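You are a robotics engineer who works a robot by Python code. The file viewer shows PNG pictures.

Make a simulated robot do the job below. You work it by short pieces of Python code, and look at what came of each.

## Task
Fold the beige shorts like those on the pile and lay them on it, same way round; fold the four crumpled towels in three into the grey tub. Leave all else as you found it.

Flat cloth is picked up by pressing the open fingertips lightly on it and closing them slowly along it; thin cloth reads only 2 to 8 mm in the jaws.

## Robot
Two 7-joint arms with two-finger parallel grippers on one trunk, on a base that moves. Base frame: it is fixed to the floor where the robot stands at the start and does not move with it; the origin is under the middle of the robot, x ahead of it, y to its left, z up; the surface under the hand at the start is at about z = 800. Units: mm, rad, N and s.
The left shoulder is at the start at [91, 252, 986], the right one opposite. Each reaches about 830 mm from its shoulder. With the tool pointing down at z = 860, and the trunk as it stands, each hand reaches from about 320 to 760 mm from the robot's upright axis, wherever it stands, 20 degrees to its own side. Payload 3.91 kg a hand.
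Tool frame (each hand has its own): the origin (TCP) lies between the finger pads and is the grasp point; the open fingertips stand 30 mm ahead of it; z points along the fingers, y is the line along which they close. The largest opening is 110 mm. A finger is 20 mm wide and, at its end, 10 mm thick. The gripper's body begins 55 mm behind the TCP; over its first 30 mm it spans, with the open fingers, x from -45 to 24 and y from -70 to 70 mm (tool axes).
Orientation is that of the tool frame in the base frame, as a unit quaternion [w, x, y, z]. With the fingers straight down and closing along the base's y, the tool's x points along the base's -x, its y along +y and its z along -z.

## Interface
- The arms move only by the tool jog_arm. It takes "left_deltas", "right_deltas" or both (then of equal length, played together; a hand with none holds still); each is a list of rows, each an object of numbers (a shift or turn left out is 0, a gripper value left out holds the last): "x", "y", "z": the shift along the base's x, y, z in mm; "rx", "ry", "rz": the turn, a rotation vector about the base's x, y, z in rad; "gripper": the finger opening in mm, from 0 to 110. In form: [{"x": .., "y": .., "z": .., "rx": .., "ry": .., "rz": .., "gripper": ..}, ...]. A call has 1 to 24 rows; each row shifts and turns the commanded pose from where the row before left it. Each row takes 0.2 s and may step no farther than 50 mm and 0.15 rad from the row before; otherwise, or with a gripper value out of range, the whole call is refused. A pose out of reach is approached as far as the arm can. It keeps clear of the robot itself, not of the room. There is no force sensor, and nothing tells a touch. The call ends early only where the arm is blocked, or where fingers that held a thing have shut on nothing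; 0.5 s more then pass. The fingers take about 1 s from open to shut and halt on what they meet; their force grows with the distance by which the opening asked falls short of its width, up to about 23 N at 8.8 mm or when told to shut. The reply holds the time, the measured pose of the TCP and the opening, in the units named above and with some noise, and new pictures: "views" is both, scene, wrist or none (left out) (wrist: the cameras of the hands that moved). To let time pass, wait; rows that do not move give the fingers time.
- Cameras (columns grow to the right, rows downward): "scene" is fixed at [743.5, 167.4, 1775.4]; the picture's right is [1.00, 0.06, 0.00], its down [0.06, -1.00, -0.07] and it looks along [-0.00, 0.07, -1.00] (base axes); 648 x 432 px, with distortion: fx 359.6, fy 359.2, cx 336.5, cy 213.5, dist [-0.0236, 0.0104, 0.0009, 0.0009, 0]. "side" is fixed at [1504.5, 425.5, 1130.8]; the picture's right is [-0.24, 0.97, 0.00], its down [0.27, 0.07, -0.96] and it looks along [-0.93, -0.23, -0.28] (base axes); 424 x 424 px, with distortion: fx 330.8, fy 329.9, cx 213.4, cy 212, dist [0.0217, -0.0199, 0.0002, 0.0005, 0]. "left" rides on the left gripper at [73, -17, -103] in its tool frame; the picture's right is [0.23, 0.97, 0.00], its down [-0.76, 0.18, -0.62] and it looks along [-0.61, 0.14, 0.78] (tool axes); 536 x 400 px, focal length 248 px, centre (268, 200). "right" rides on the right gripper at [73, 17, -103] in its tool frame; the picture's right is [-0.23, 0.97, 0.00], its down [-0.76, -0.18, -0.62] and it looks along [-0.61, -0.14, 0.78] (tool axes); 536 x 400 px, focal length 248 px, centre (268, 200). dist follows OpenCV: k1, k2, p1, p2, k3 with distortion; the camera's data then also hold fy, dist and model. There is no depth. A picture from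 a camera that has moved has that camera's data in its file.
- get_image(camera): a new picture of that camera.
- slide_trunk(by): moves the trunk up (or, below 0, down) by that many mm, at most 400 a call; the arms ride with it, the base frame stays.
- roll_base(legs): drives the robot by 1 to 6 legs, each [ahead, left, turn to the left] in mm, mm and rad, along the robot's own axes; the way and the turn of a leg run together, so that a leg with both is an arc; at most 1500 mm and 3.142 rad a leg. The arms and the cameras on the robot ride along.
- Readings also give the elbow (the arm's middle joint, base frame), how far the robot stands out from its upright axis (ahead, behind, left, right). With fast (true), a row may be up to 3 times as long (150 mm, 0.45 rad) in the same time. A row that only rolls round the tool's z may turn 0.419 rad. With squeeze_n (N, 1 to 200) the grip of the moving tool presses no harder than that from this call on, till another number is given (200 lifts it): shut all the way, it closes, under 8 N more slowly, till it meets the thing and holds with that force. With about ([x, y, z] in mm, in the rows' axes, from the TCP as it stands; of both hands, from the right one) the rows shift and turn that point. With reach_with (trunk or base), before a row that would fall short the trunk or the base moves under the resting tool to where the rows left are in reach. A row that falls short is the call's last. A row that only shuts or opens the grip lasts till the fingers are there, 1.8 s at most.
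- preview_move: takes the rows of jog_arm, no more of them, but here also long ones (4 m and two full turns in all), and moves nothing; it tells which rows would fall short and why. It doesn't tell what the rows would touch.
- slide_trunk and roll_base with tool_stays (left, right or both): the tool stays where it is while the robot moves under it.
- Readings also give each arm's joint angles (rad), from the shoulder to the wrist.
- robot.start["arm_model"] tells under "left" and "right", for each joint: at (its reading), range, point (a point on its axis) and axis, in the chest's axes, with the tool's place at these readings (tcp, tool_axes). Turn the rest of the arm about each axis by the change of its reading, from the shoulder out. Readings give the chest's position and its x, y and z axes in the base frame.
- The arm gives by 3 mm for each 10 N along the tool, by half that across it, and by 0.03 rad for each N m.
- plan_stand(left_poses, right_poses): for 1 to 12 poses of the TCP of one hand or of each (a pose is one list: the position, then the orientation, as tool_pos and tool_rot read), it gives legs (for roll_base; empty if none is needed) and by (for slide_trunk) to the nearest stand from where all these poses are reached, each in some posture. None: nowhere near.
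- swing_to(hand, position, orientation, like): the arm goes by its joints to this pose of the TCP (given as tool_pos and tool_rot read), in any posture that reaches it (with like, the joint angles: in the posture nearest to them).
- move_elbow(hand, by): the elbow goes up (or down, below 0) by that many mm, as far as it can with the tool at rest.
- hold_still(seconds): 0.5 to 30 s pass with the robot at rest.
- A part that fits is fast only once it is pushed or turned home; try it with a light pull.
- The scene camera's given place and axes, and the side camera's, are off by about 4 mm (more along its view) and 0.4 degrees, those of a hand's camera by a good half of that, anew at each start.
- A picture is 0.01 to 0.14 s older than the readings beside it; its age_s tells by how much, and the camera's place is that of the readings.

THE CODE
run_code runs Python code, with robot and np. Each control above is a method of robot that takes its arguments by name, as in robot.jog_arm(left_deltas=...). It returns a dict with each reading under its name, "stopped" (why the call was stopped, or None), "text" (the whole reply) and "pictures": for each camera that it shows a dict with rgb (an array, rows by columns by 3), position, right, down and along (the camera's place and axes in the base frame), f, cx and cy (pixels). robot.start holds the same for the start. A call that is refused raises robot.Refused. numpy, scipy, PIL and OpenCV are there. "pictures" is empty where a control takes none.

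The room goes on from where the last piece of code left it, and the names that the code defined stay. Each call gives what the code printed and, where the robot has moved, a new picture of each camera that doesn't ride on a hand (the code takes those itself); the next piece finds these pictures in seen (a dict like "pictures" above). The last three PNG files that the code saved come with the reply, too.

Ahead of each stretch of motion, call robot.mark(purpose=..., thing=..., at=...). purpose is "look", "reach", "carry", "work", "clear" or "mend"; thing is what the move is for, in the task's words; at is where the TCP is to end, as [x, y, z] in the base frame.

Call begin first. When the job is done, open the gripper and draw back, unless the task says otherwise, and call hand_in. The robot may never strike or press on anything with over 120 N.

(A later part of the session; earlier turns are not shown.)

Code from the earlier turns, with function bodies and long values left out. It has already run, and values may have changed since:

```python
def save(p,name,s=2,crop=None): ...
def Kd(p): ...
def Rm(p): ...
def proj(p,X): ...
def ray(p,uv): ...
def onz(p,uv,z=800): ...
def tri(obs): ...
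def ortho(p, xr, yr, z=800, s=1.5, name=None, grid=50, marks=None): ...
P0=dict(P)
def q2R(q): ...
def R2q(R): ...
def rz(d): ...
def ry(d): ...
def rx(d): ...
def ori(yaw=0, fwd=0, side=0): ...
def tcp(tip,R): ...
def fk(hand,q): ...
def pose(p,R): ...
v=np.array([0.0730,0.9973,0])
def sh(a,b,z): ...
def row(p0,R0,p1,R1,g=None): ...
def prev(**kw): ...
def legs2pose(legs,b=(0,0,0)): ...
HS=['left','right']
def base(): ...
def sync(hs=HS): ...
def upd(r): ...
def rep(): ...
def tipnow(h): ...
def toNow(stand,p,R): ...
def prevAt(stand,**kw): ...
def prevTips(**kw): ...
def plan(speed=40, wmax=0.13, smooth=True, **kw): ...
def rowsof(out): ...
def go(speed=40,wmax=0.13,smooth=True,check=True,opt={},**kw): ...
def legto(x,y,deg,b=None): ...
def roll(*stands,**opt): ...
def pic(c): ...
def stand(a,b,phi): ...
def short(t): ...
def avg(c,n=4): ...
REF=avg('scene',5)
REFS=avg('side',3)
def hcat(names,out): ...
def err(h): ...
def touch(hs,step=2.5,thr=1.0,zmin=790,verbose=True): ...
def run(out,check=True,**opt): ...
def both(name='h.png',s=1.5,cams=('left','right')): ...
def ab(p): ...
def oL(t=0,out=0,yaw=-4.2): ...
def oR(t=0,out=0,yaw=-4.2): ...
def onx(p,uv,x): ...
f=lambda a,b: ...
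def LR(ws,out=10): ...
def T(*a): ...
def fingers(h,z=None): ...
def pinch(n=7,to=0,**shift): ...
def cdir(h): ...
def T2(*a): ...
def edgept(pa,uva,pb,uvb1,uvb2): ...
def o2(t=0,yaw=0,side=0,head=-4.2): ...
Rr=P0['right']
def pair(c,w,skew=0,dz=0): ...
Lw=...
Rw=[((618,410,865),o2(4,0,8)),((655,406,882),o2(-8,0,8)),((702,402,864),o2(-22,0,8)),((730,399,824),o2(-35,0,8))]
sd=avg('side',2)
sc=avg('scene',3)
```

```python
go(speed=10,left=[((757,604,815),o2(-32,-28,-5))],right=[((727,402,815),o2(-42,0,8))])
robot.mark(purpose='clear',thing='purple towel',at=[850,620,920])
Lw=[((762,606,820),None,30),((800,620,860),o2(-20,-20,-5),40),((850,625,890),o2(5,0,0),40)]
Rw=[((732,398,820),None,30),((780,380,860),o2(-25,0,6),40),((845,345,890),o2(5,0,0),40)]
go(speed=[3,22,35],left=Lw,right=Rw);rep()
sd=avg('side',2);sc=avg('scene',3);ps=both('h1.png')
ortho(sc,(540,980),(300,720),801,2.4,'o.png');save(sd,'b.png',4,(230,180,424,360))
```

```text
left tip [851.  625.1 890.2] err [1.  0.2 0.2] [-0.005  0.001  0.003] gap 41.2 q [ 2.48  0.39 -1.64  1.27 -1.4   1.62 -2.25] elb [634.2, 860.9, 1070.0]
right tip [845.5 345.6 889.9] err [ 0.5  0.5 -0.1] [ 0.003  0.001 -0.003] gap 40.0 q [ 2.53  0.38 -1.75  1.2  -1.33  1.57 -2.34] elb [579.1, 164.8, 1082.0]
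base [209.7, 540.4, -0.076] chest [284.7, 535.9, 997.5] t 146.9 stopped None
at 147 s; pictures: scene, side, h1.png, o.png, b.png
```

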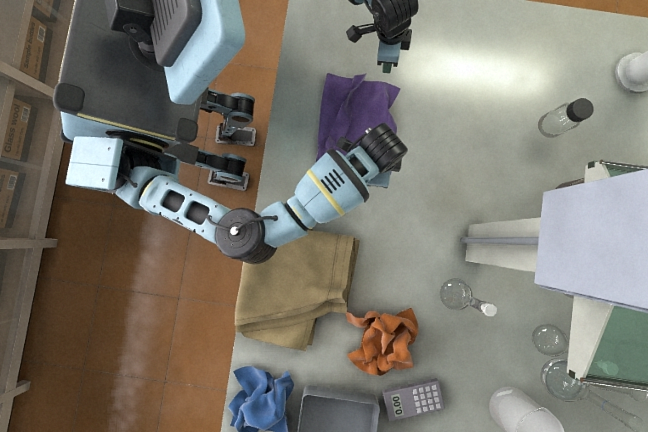

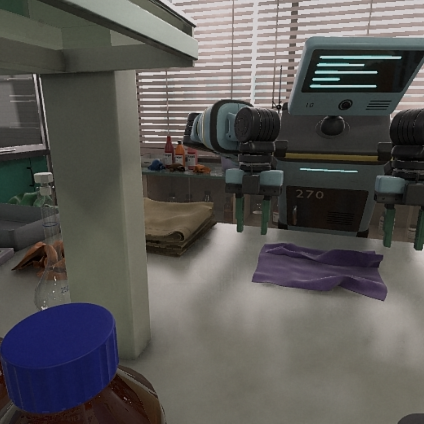

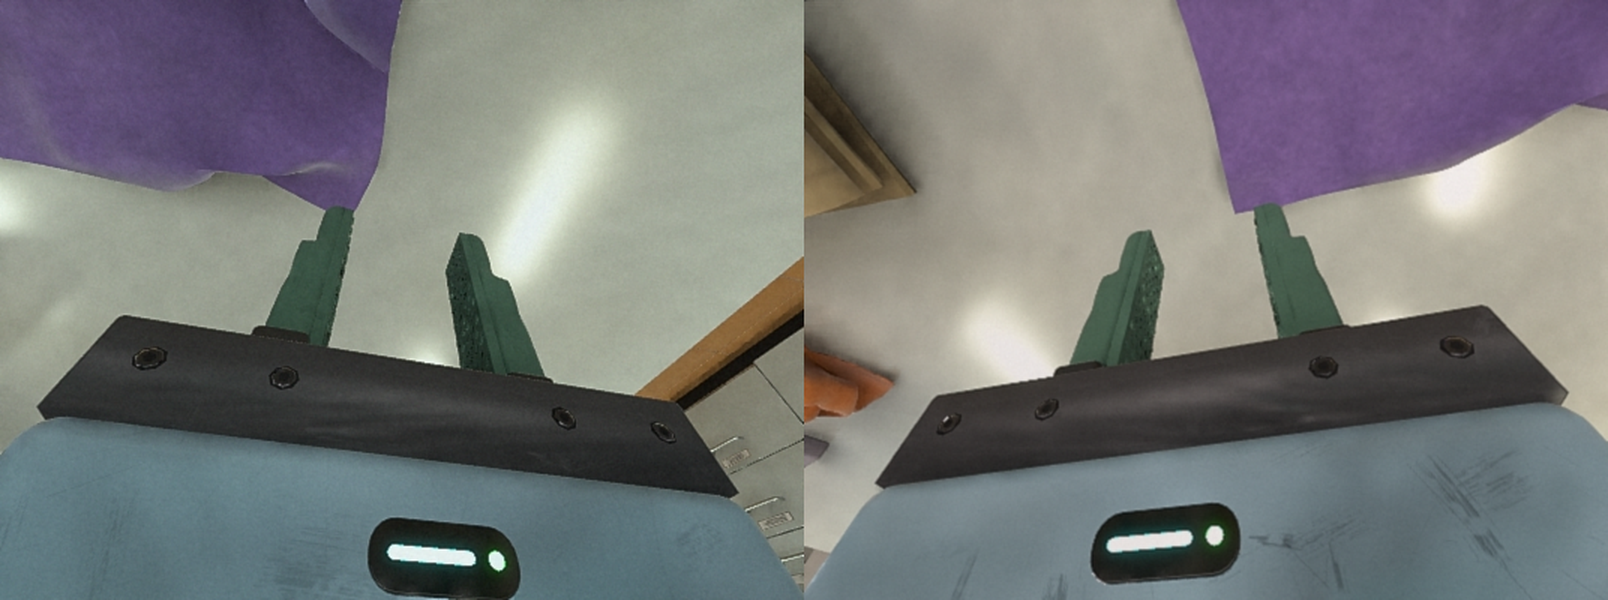

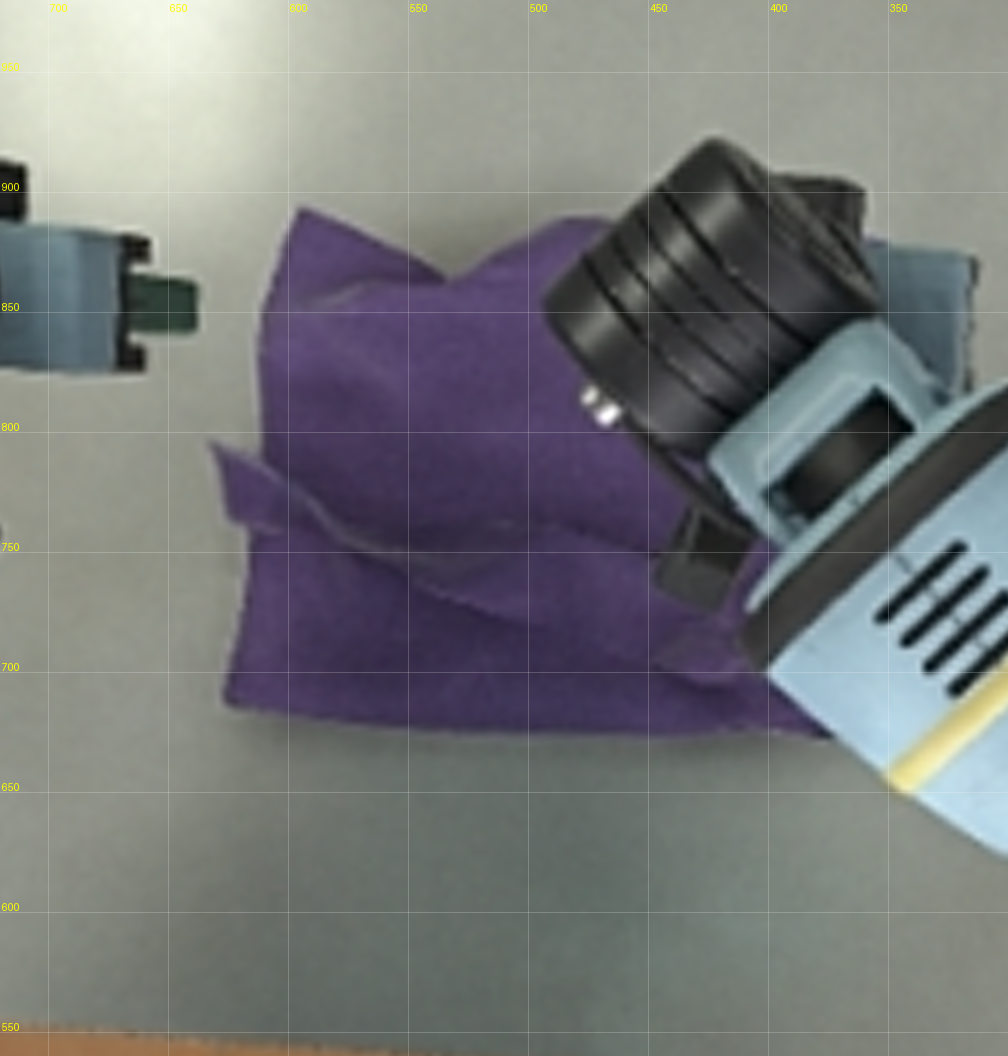

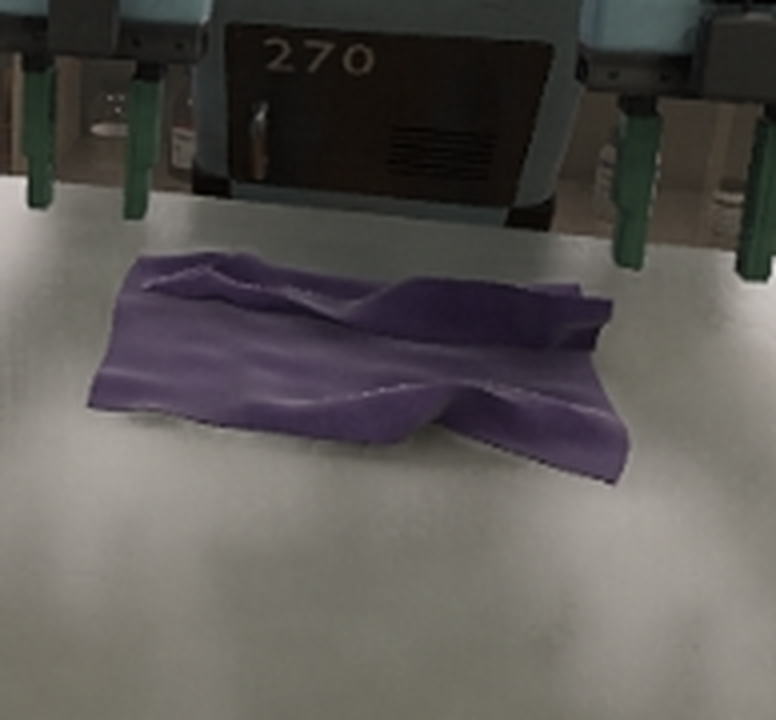

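```python
robot.mark(purpose='mend',thing='purple towel: turned-back edge',at=[700,575,835])
Lw=[((700,575,865),o2(0,0,0),64)];Rw=[((680,412,865),o2(0,0,0),64)]
print(prevTips(left=Lw,right=Rw))
go(speed=40,left=Lw,right=Rw);rep()
pl=avg('left',3);pr=avg('right',3);save(pl,'a.png',2.8,(0,0,536,260));save(pr,'b.png',2.8,(0,0,536,260))
ortho(pl,(640,850),(330,660),808,2.4,'o1.png',grid=25);ortho(pr,(640,850),(330,660),808,2.4,'o2.png',grid=25);hcat(['o1.png','o2.png'],'o.png')
```

```text
every row is in reach
left tip [700.8 575.9 865.4] err [0.8 0.9 0.4] [0.    0.    0.005] gap 64.0 q [ 2.49  0.44 -1.62  1.79 -1.3   1.59 -1.78] elb [629.0, 875.9, 1072.0]
right tip [679.9 412.2 864.6] err [-0.2  0.3 -0.4] [-0.004 -0.002  0.001] gap 64.0 q [ 2.58  0.5  -1.72  1.86 -1.25  1.51 -1.81] elb [558.1, 130.0, 1094.0]
base [209.7, 540.4, -0.076] chest [284.4, 535.8, 998.2] t 148.4 stopped None
at 148 s; pictures: scene, side, a.png, b.png, o.png
```

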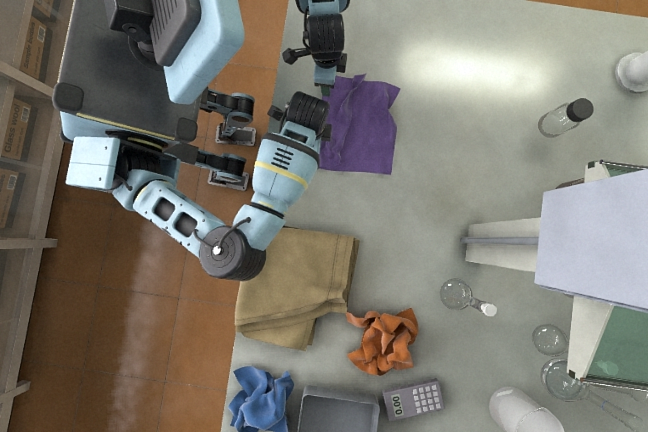

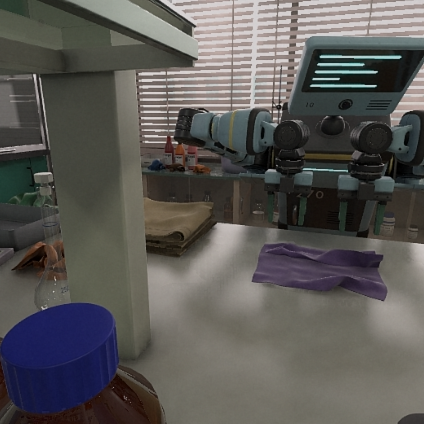

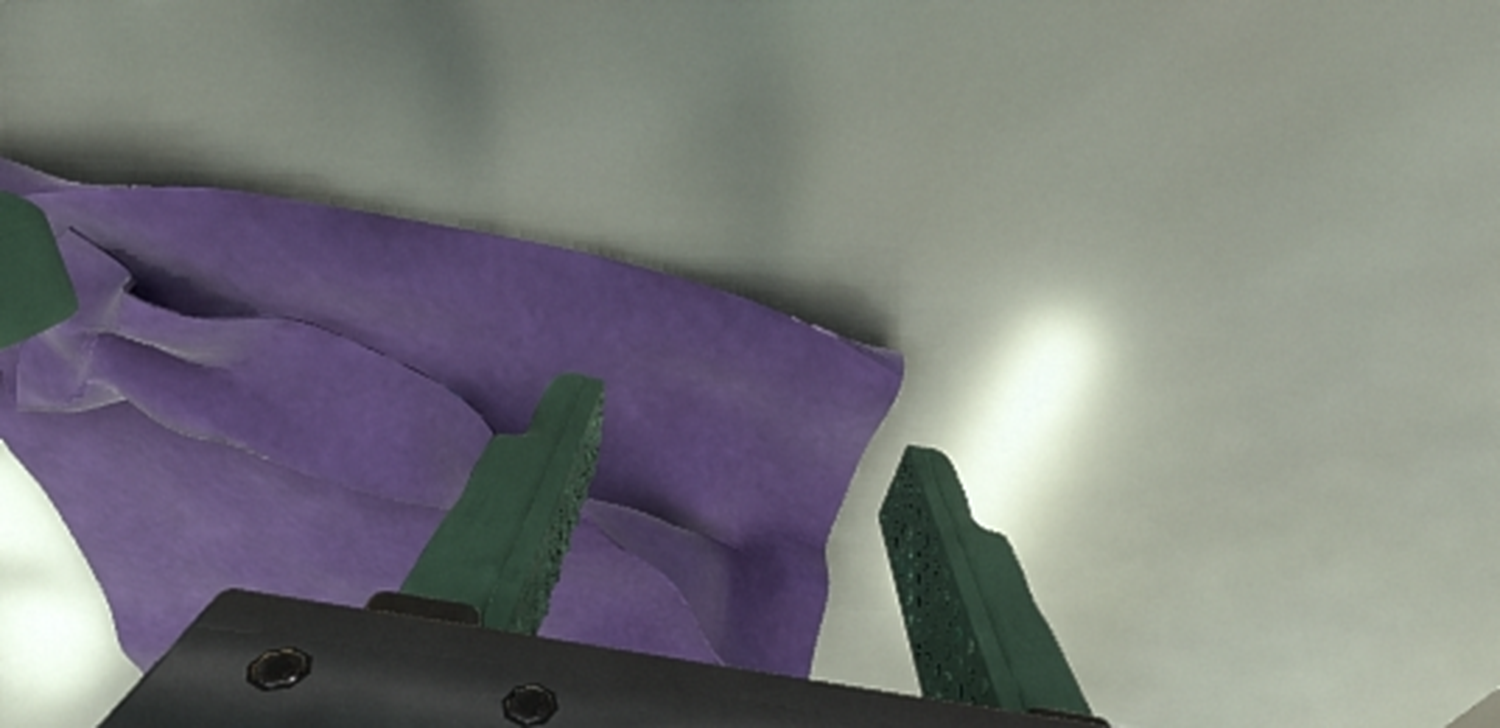

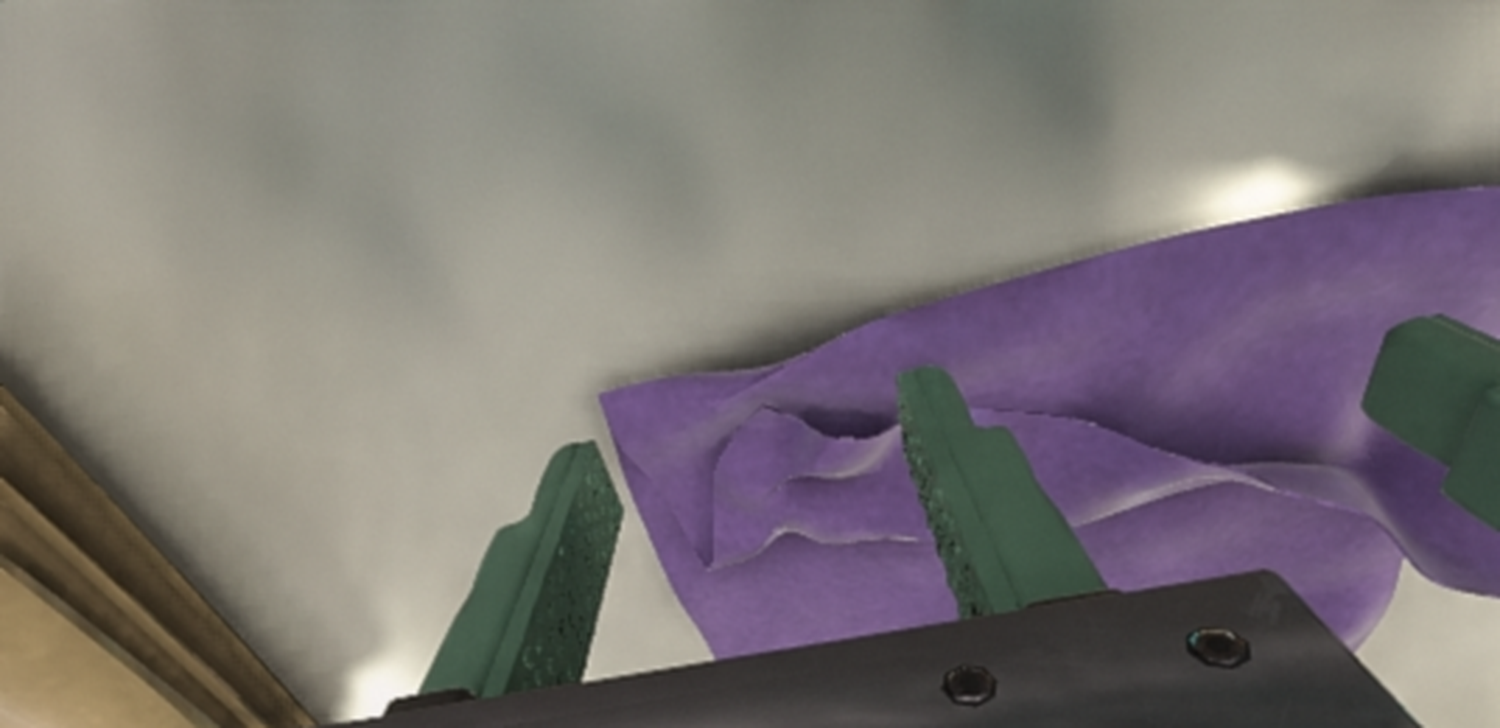

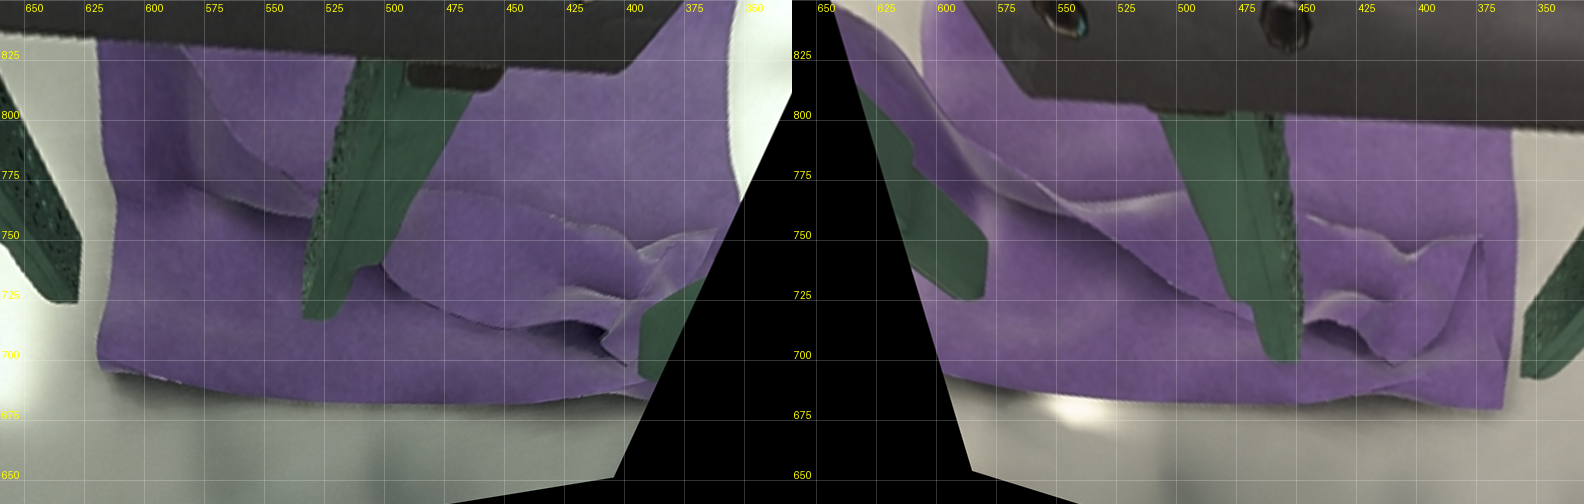

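```python
Rp=o2(0,0,-18)
Lw=[((706,585,825),Rp,6),((706,585,805),)];Rw=[((686,440,825),o2(0,0,0),52),((688,440,803.5),)]
print(prevTips(left=[((706,585,825),Rp),((706,585,804),Rp),((706,585,804),Rp)],right=[((686,440,825),o2()),((688,440,803.5),o2()),((815,425,803.5),o2())]))
go(speed=[25,10],left=Lw,right=Rw);print(err('left'),err('right'))
touch(['left'],step=1.5,thr=1.2,zmin=798)
go(speed=12,smooth=False,right=[((760,432,803.5),)]);rep()
pl=avg('left',2);pr=avg('right',2);save(pl,'a.png',2.8,(0,0,536,260));save(pr,'b.png',2.8,(0,0,536,260))
```

```text
every row is in reach
[0.02104457 0.15438633 3.66830451] [-0.7  0.4  0.3]
left 803.5 [0.  0.2 5.1]
left tip [706.2 585.1 808.6] err [0.  0.2 5.1] [-0.004 -0.007 -0.   ] gap 6.4 q [ 2.29  0.66 -1.59  1.93 -1.4   1.28 -1.89] elb [611.0, 945.9, 1011.9]
right tip [759.7 432.8 803.7] err [-0.2  1.   0.2] [-0.008  0.002  0.001] gap 52.0 q [ 2.43  0.34 -1.78  1.53 -1.35  1.46 -1.99] elb [591.1, 177.9, 1053.9]
base [209.7, 540.4, -0.076] chest [283.3, 536.2, 1000.1] t 152.4 stopped None
at 152 s; pictures: scene, side, a.png, b.png
```

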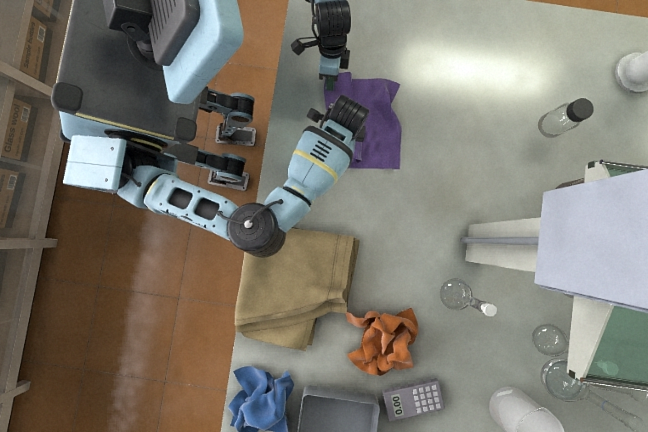

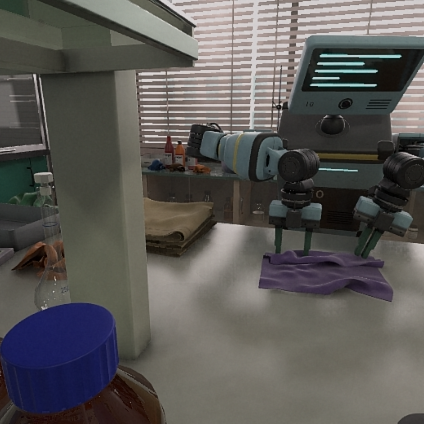

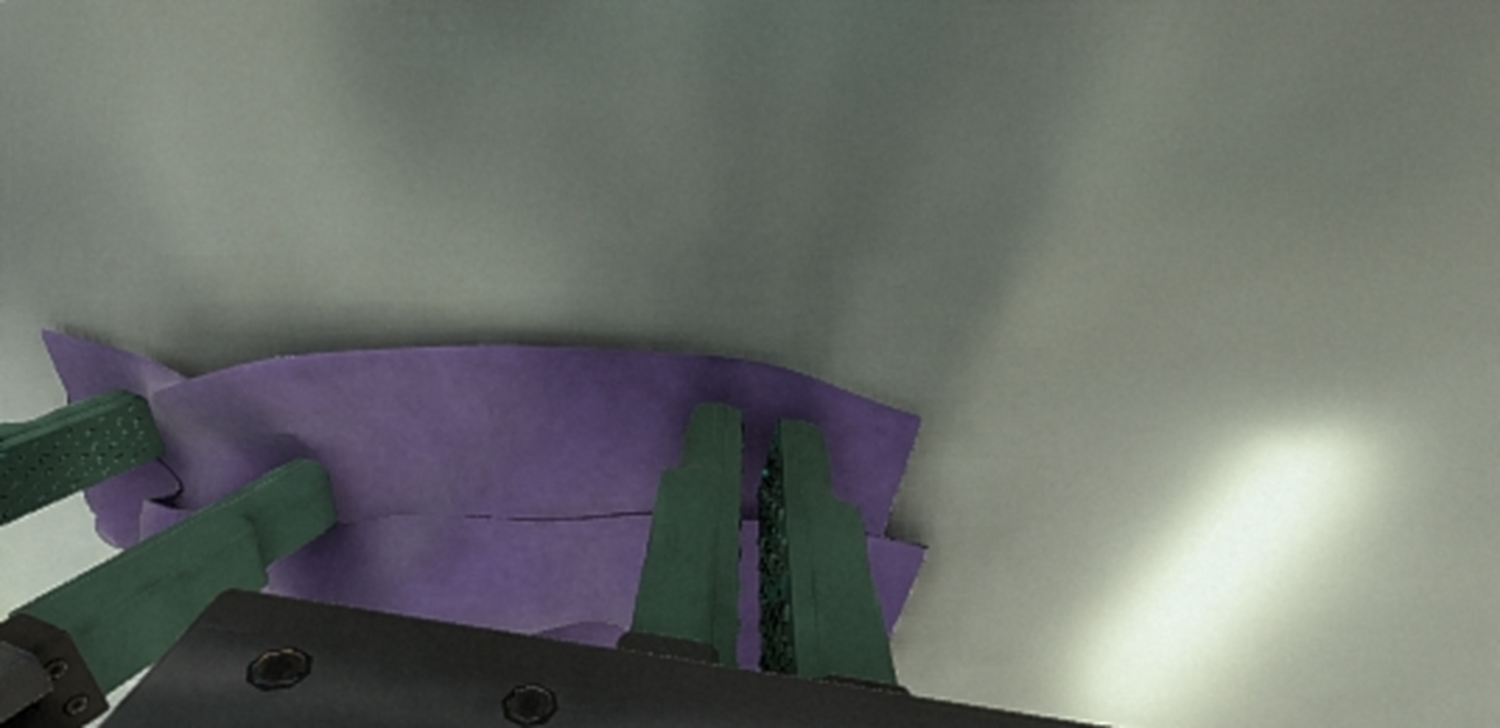

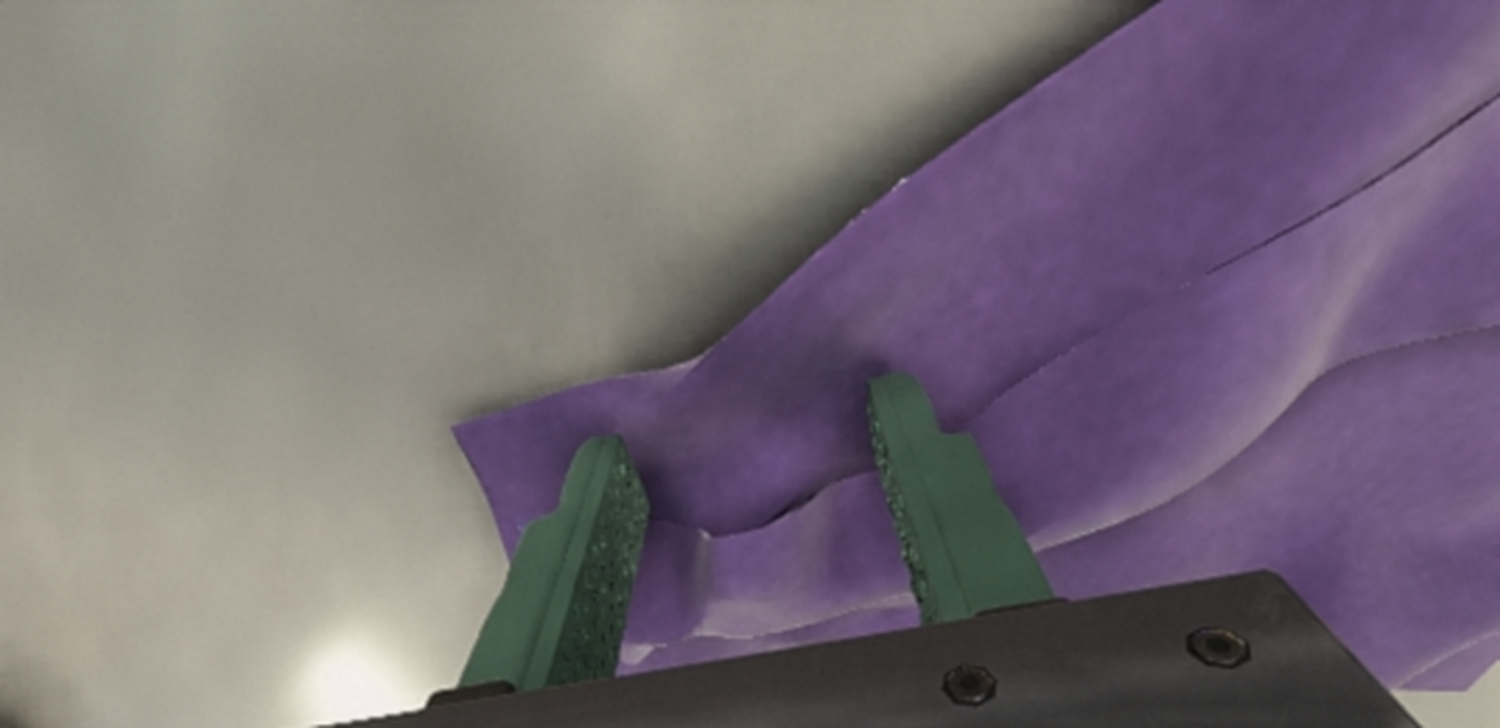

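```python
robot.mark(purpose='mend',thing='purple towel: corners of the turned-back edge',at=[740,610,835])
go(speed=[18,35],left=[((706,587,835),),((705,640,880),o2(0,0,0),34)],right=[((758,432,835),),((735,345,880),o2(0,0,0),34)]);rep()
pl=avg('left',3);pr=avg('right',3);sc=avg('scene',3)
save(np.concatenate([pl['rgb'][:260],pr['rgb'][:260]],0),'a.png',2.6)
ortho(pl,(660,860),(500,680),806,4,'o1.png',grid=20);ortho(pr,(660,860),(320,500),806,4,'o2.png',grid=20);hcat(['o1.png','o2.png'],'o.png')
ortho(sc,(620,980),(300,720),803,2.4,'s.png')
```

```text
left tip [705.7 640.8 880.3] err [0.7 0.7 0.3] [ 0.002 -0.    -0.001] gap 34.0 q [ 2.52  0.61 -1.61  1.87 -1.29  1.63 -1.87] elb [607.0, 932.0, 1074.0]
right tip [735.4 345.9 880.3] err [0.3 1.  0.3] [-0.002 -0.004  0.001] gap 34.0 q [ 2.58  0.59 -1.74  1.68 -1.27  1.58 -2.07] elb [544.0, 104.0, 1088.1]
base [209.6, 540.4, -0.076] chest [284.4, 536.0, 998.8] t 153.8 stopped None
at 154 s; pictures: scene, side, a.png, o.png, s.png
```

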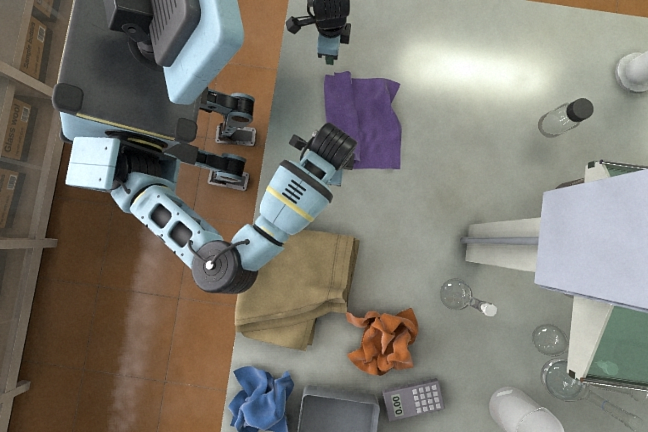

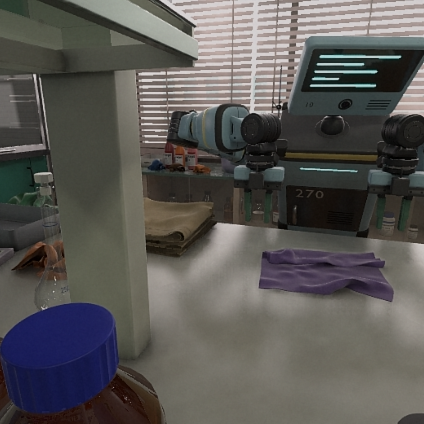

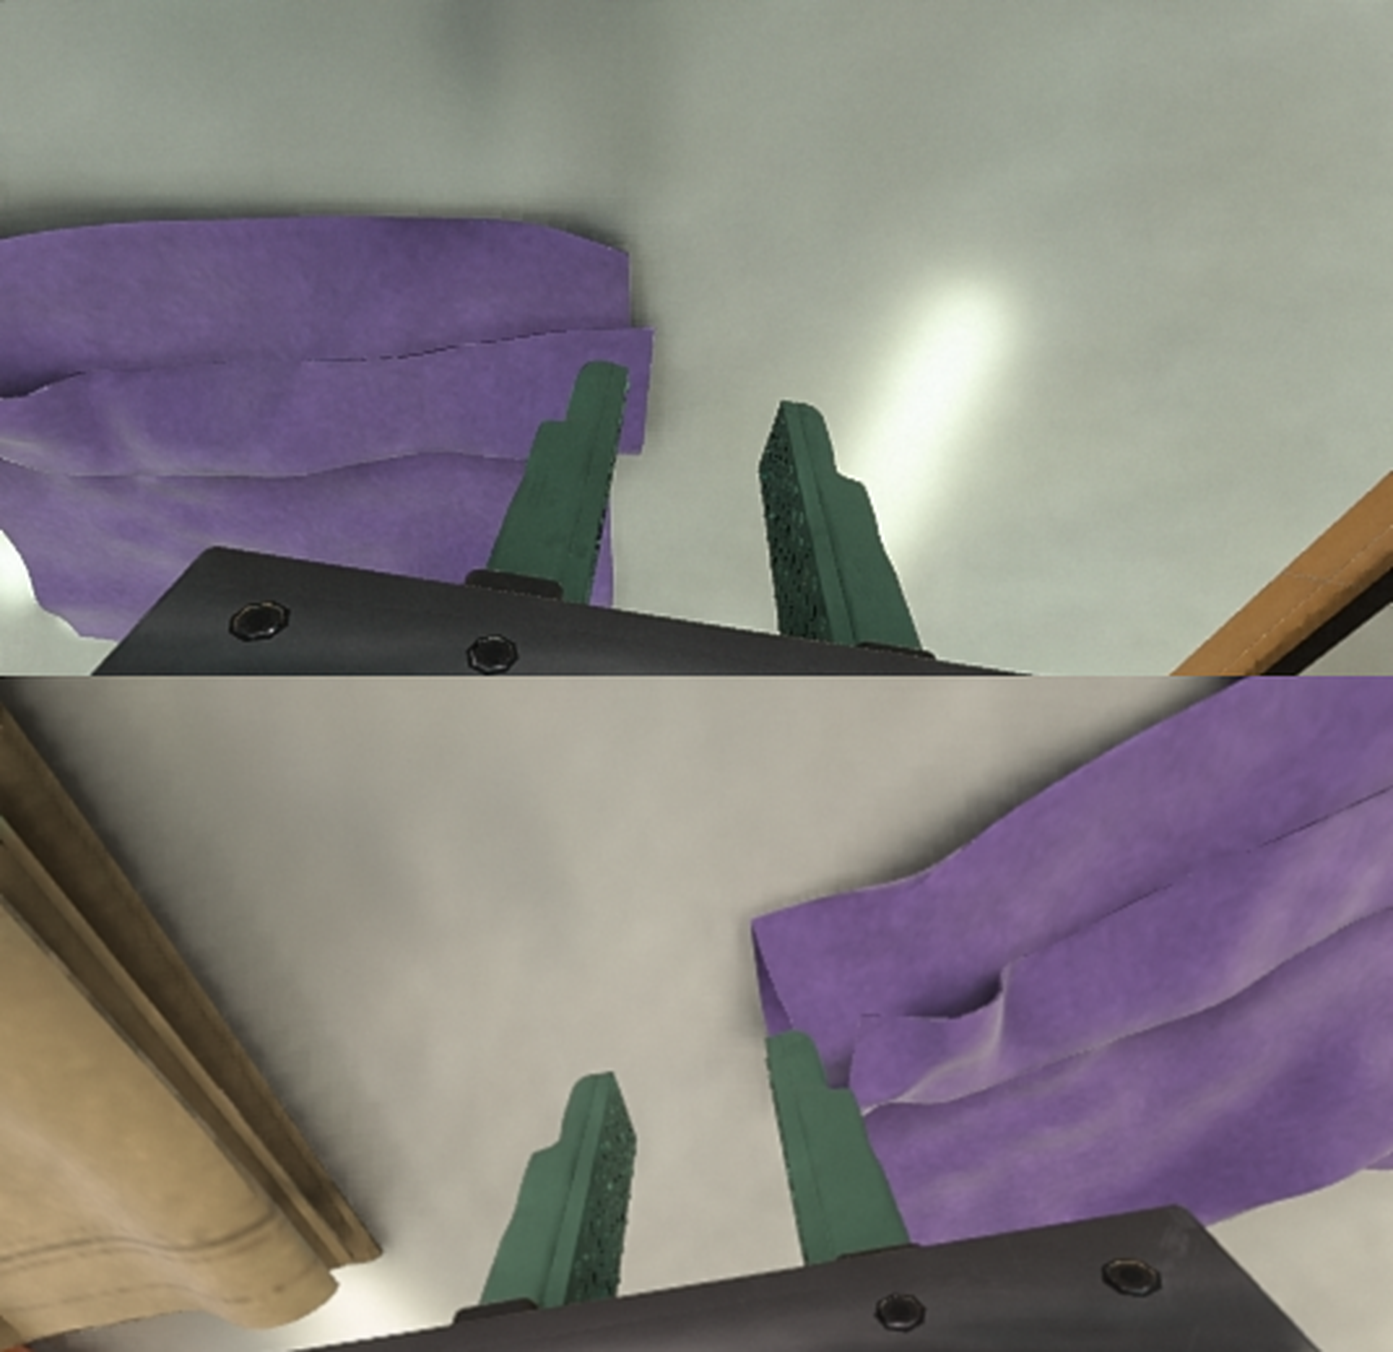

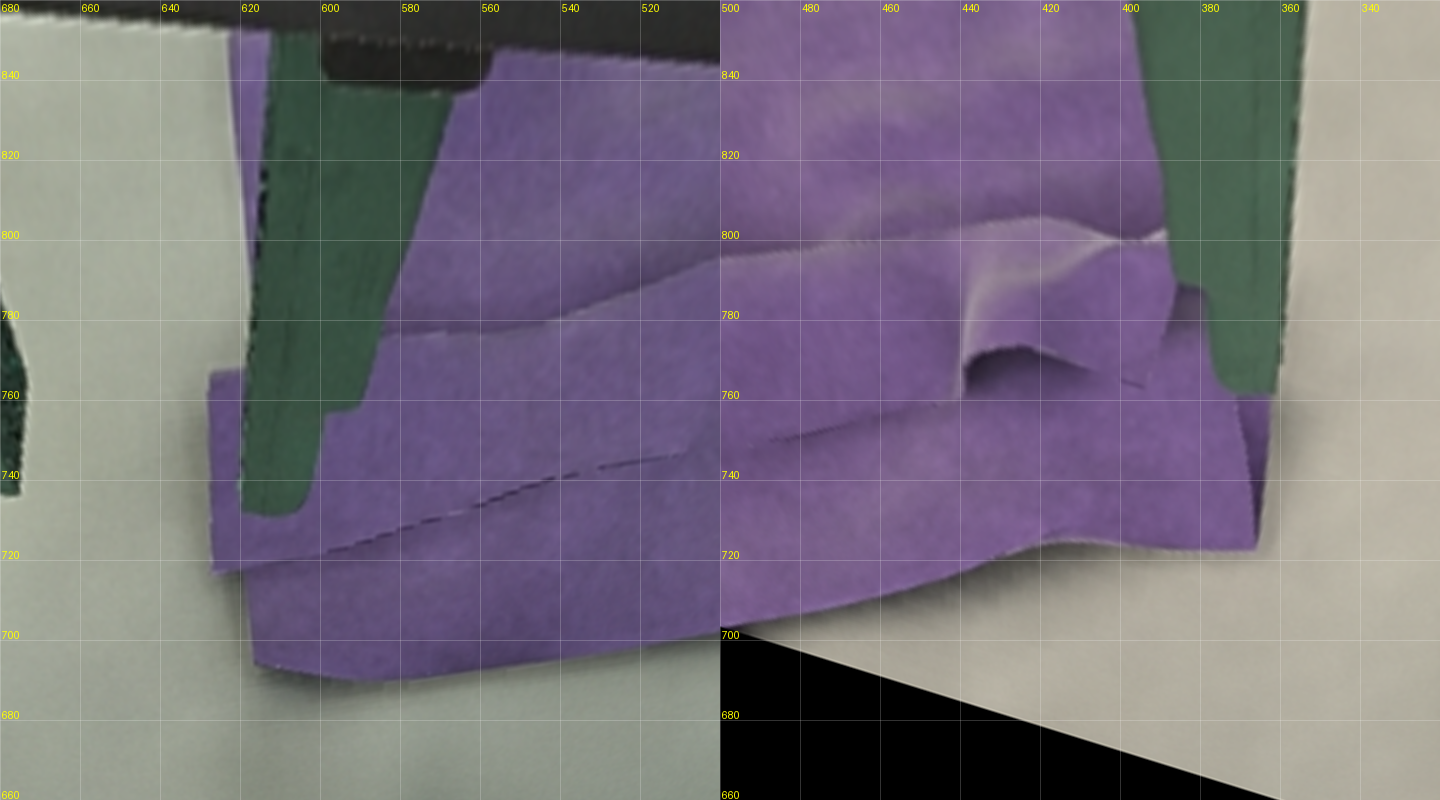

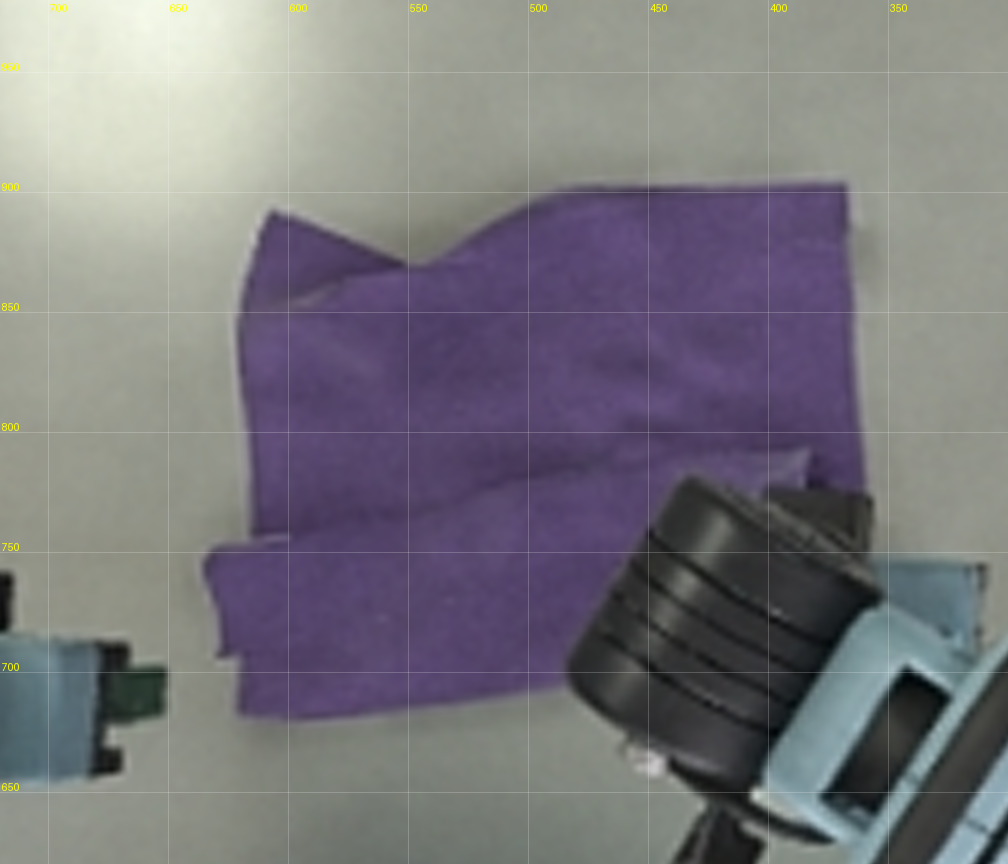

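```python
def tipfor(contact,R):
    # fingertip centre for which the lowest fingertip edge lies at contact
    x=R.apply([1,0,0]);return np.array(contact,float)-10*x*np.sign(-x[2]) if abs(x[2])>0.02 else np.array(contact,float)
def press(hs,want=2.0,step=1.5,zmin=793,verbose=True):
    for _ in range(12):
        todo={h:err(h)[2] for h in hs if err(h)[2]<want-0.6 and tipnow(h)[2]>zmin}
        if not todo: break
        go(**{h:[(tipnow(h)-[0,0,(want-e if e>0.7 else max(step,want))],)] for h,e in todo.items()},check=False)
    if verbose: print({h:(round(float(tipnow(h)[2]),1),round(float(err(h)[2]),1)) for h in hs})
RL=ori(10,35,0);RR=ori(5,35,0)
tl=tipfor((729,597,806.5),RL);tr=tipfor((770,420,803.5),RR)
Lw=[(tl+[-8,0,30],RL,30),(tl+[0,0,-0.5],)];Rw=[(tr+[-8,0,30],RR,34),(tr+[0,0,-0.5],)]
go(speed=[35,12],left=Lw,right=Rw);print(err('left'),err('right'))
press(HS)
p0=both('h0.png')
pinch(n=6,left=-4*cdir('left'),right=4*cdir('right'));rep()
ps=both('h1.png')
```

```text
[ 1.1788028   0.86557249 -0.01032569] [0.28146491 1.28577636 0.08967431]
{'left': (808.7, 1.9), 'right': (805.7, 1.7)}
left tip [738.1 593.8 810.8] err [ 0.3 -0.6  2.1] [-0.005 -0.001  0.   ] gap 7.2 q [ 2.49  0.42 -1.83  2.13 -2.    1.54 -1.15] elb [632.9, 872.0, 1064.0]
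right tip [777.4 426.9 807.3] err [-0.5  2.1  1.5] [ 0.002 -0.003  0.001] gap 2.4 q [ 2.48  0.5  -1.86  2.02 -2.06  1.22 -1.65] elb [568.1, 127.2, 1057.1]
base [209.7, 540.4, -0.076] chest [284.1, 535.8, 996.7] t 163.9 stopped None
at 164 s; pictures: scene, side, h0.png, h1.png
```

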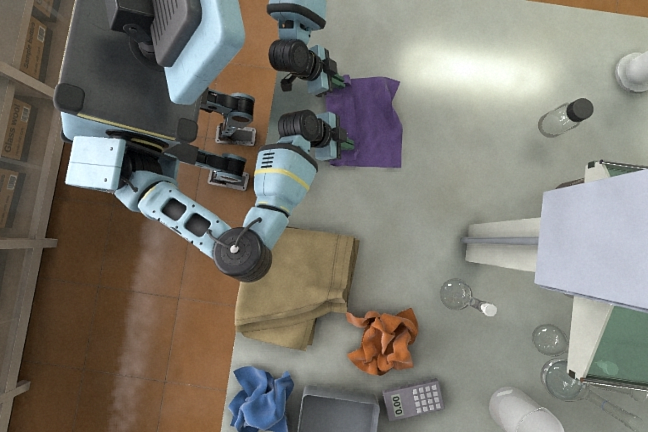

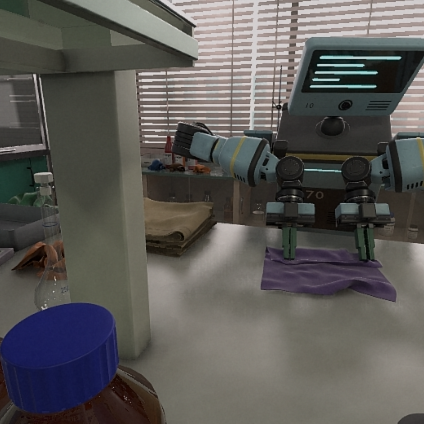

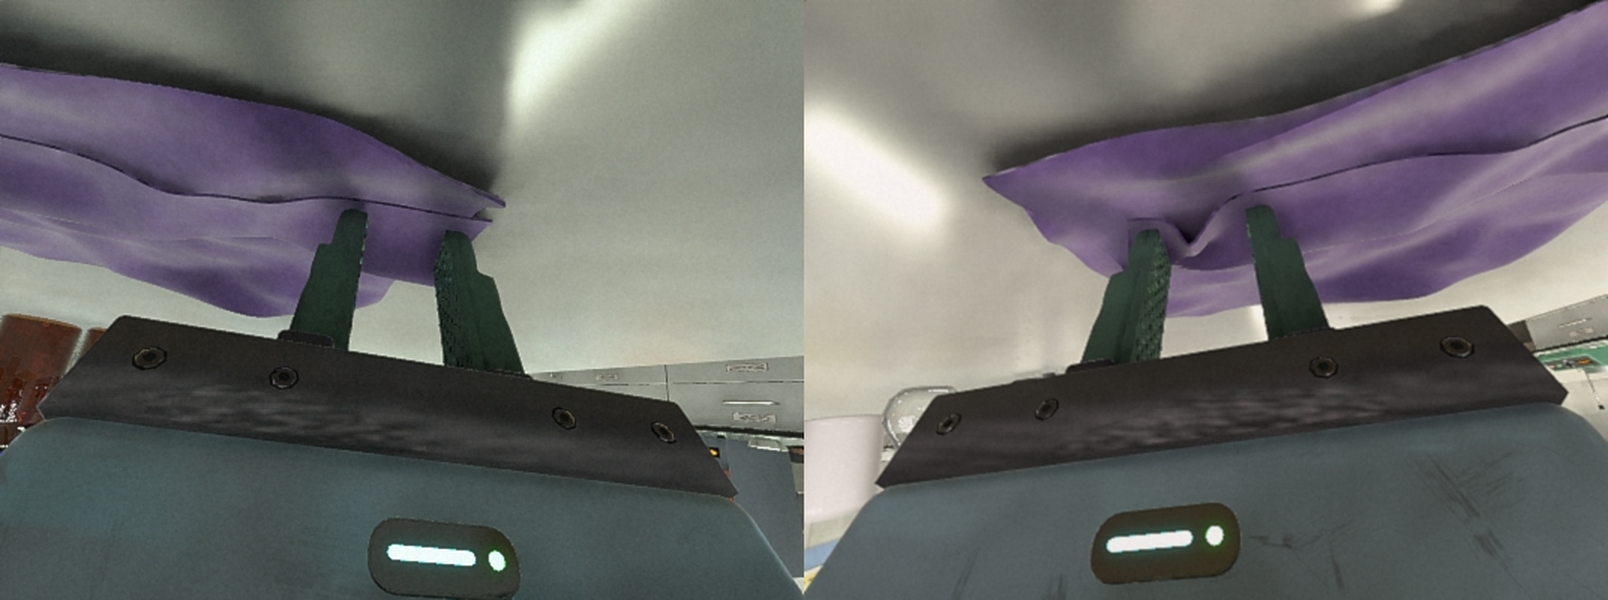

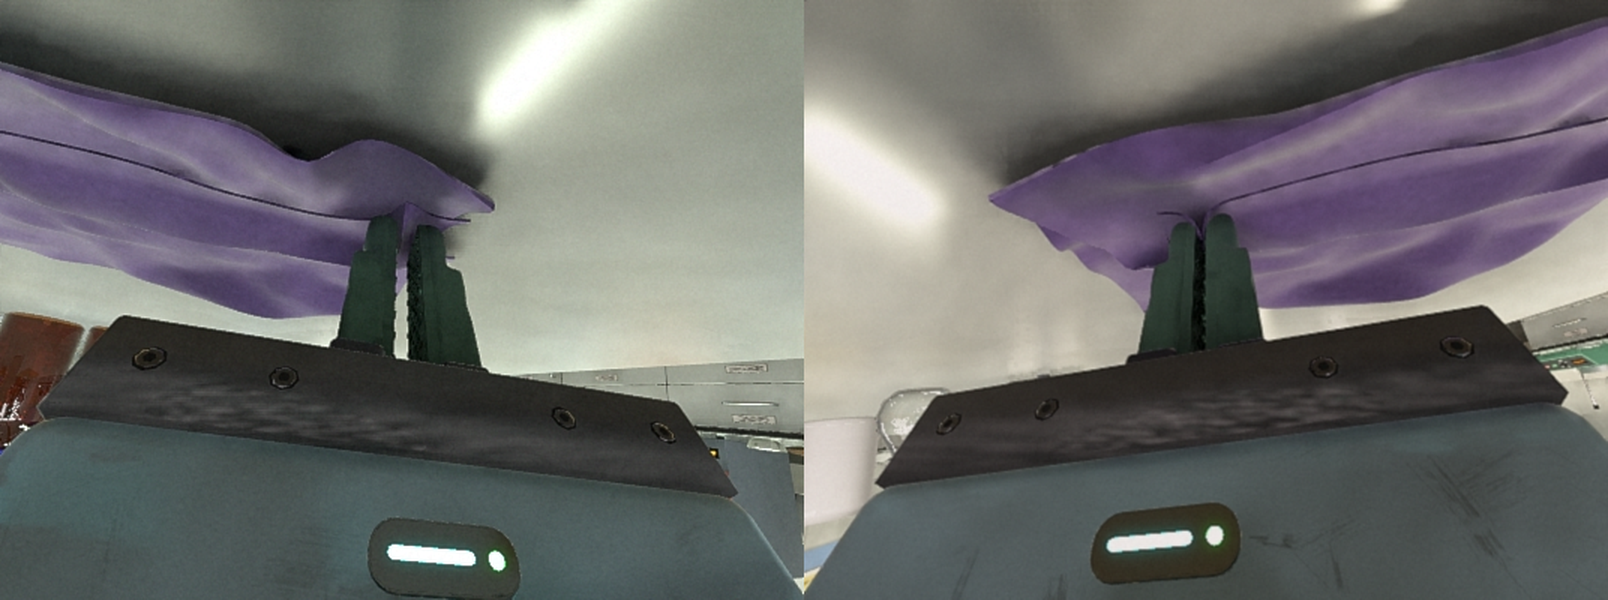

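```python
d=cdir('left')
pinch(n=4,to=32,left=4*d+[0,0,0.8])
t=tipnow('left')
go(speed=10,smooth=False,left=[(t+[0,0,10],),(t-13*d+[0,0,10],None,28),(t-13*d+[0,0,0.5],)]);print(err('left'),tipnow('left'))
p0=both('h0.png')
pinch(n=6,left=-3*d);rep()
ps=both('h1.png')
```

```text
[0.12137649 0.56807328 1.        ] [739.32449915 585.61994181 810.02543867]
left tip [739.6 583.5 810.6] err [-0.2  0.9  0.6] [-0.006  0.002  0.002] gap 1.6 q [ 2.48  0.39 -1.82  2.1  -1.99  1.55 -1.15] elb [636.0, 862.2, 1062.1]
right tip [777.6 426.4 807.3] err [-0.3  1.7  1.5] [ 0.    -0.003 -0.001] gap 2.4 q [ 2.48  0.5  -1.86  2.02 -2.06  1.22 -1.65] elb [568.1, 127.2, 1057.1]
base [209.7, 540.4, -0.076] chest [284.2, 535.9, 996.7] t 169.5 stopped None
at 170 s; pictures: scene, side, h0.png, h1.png
```

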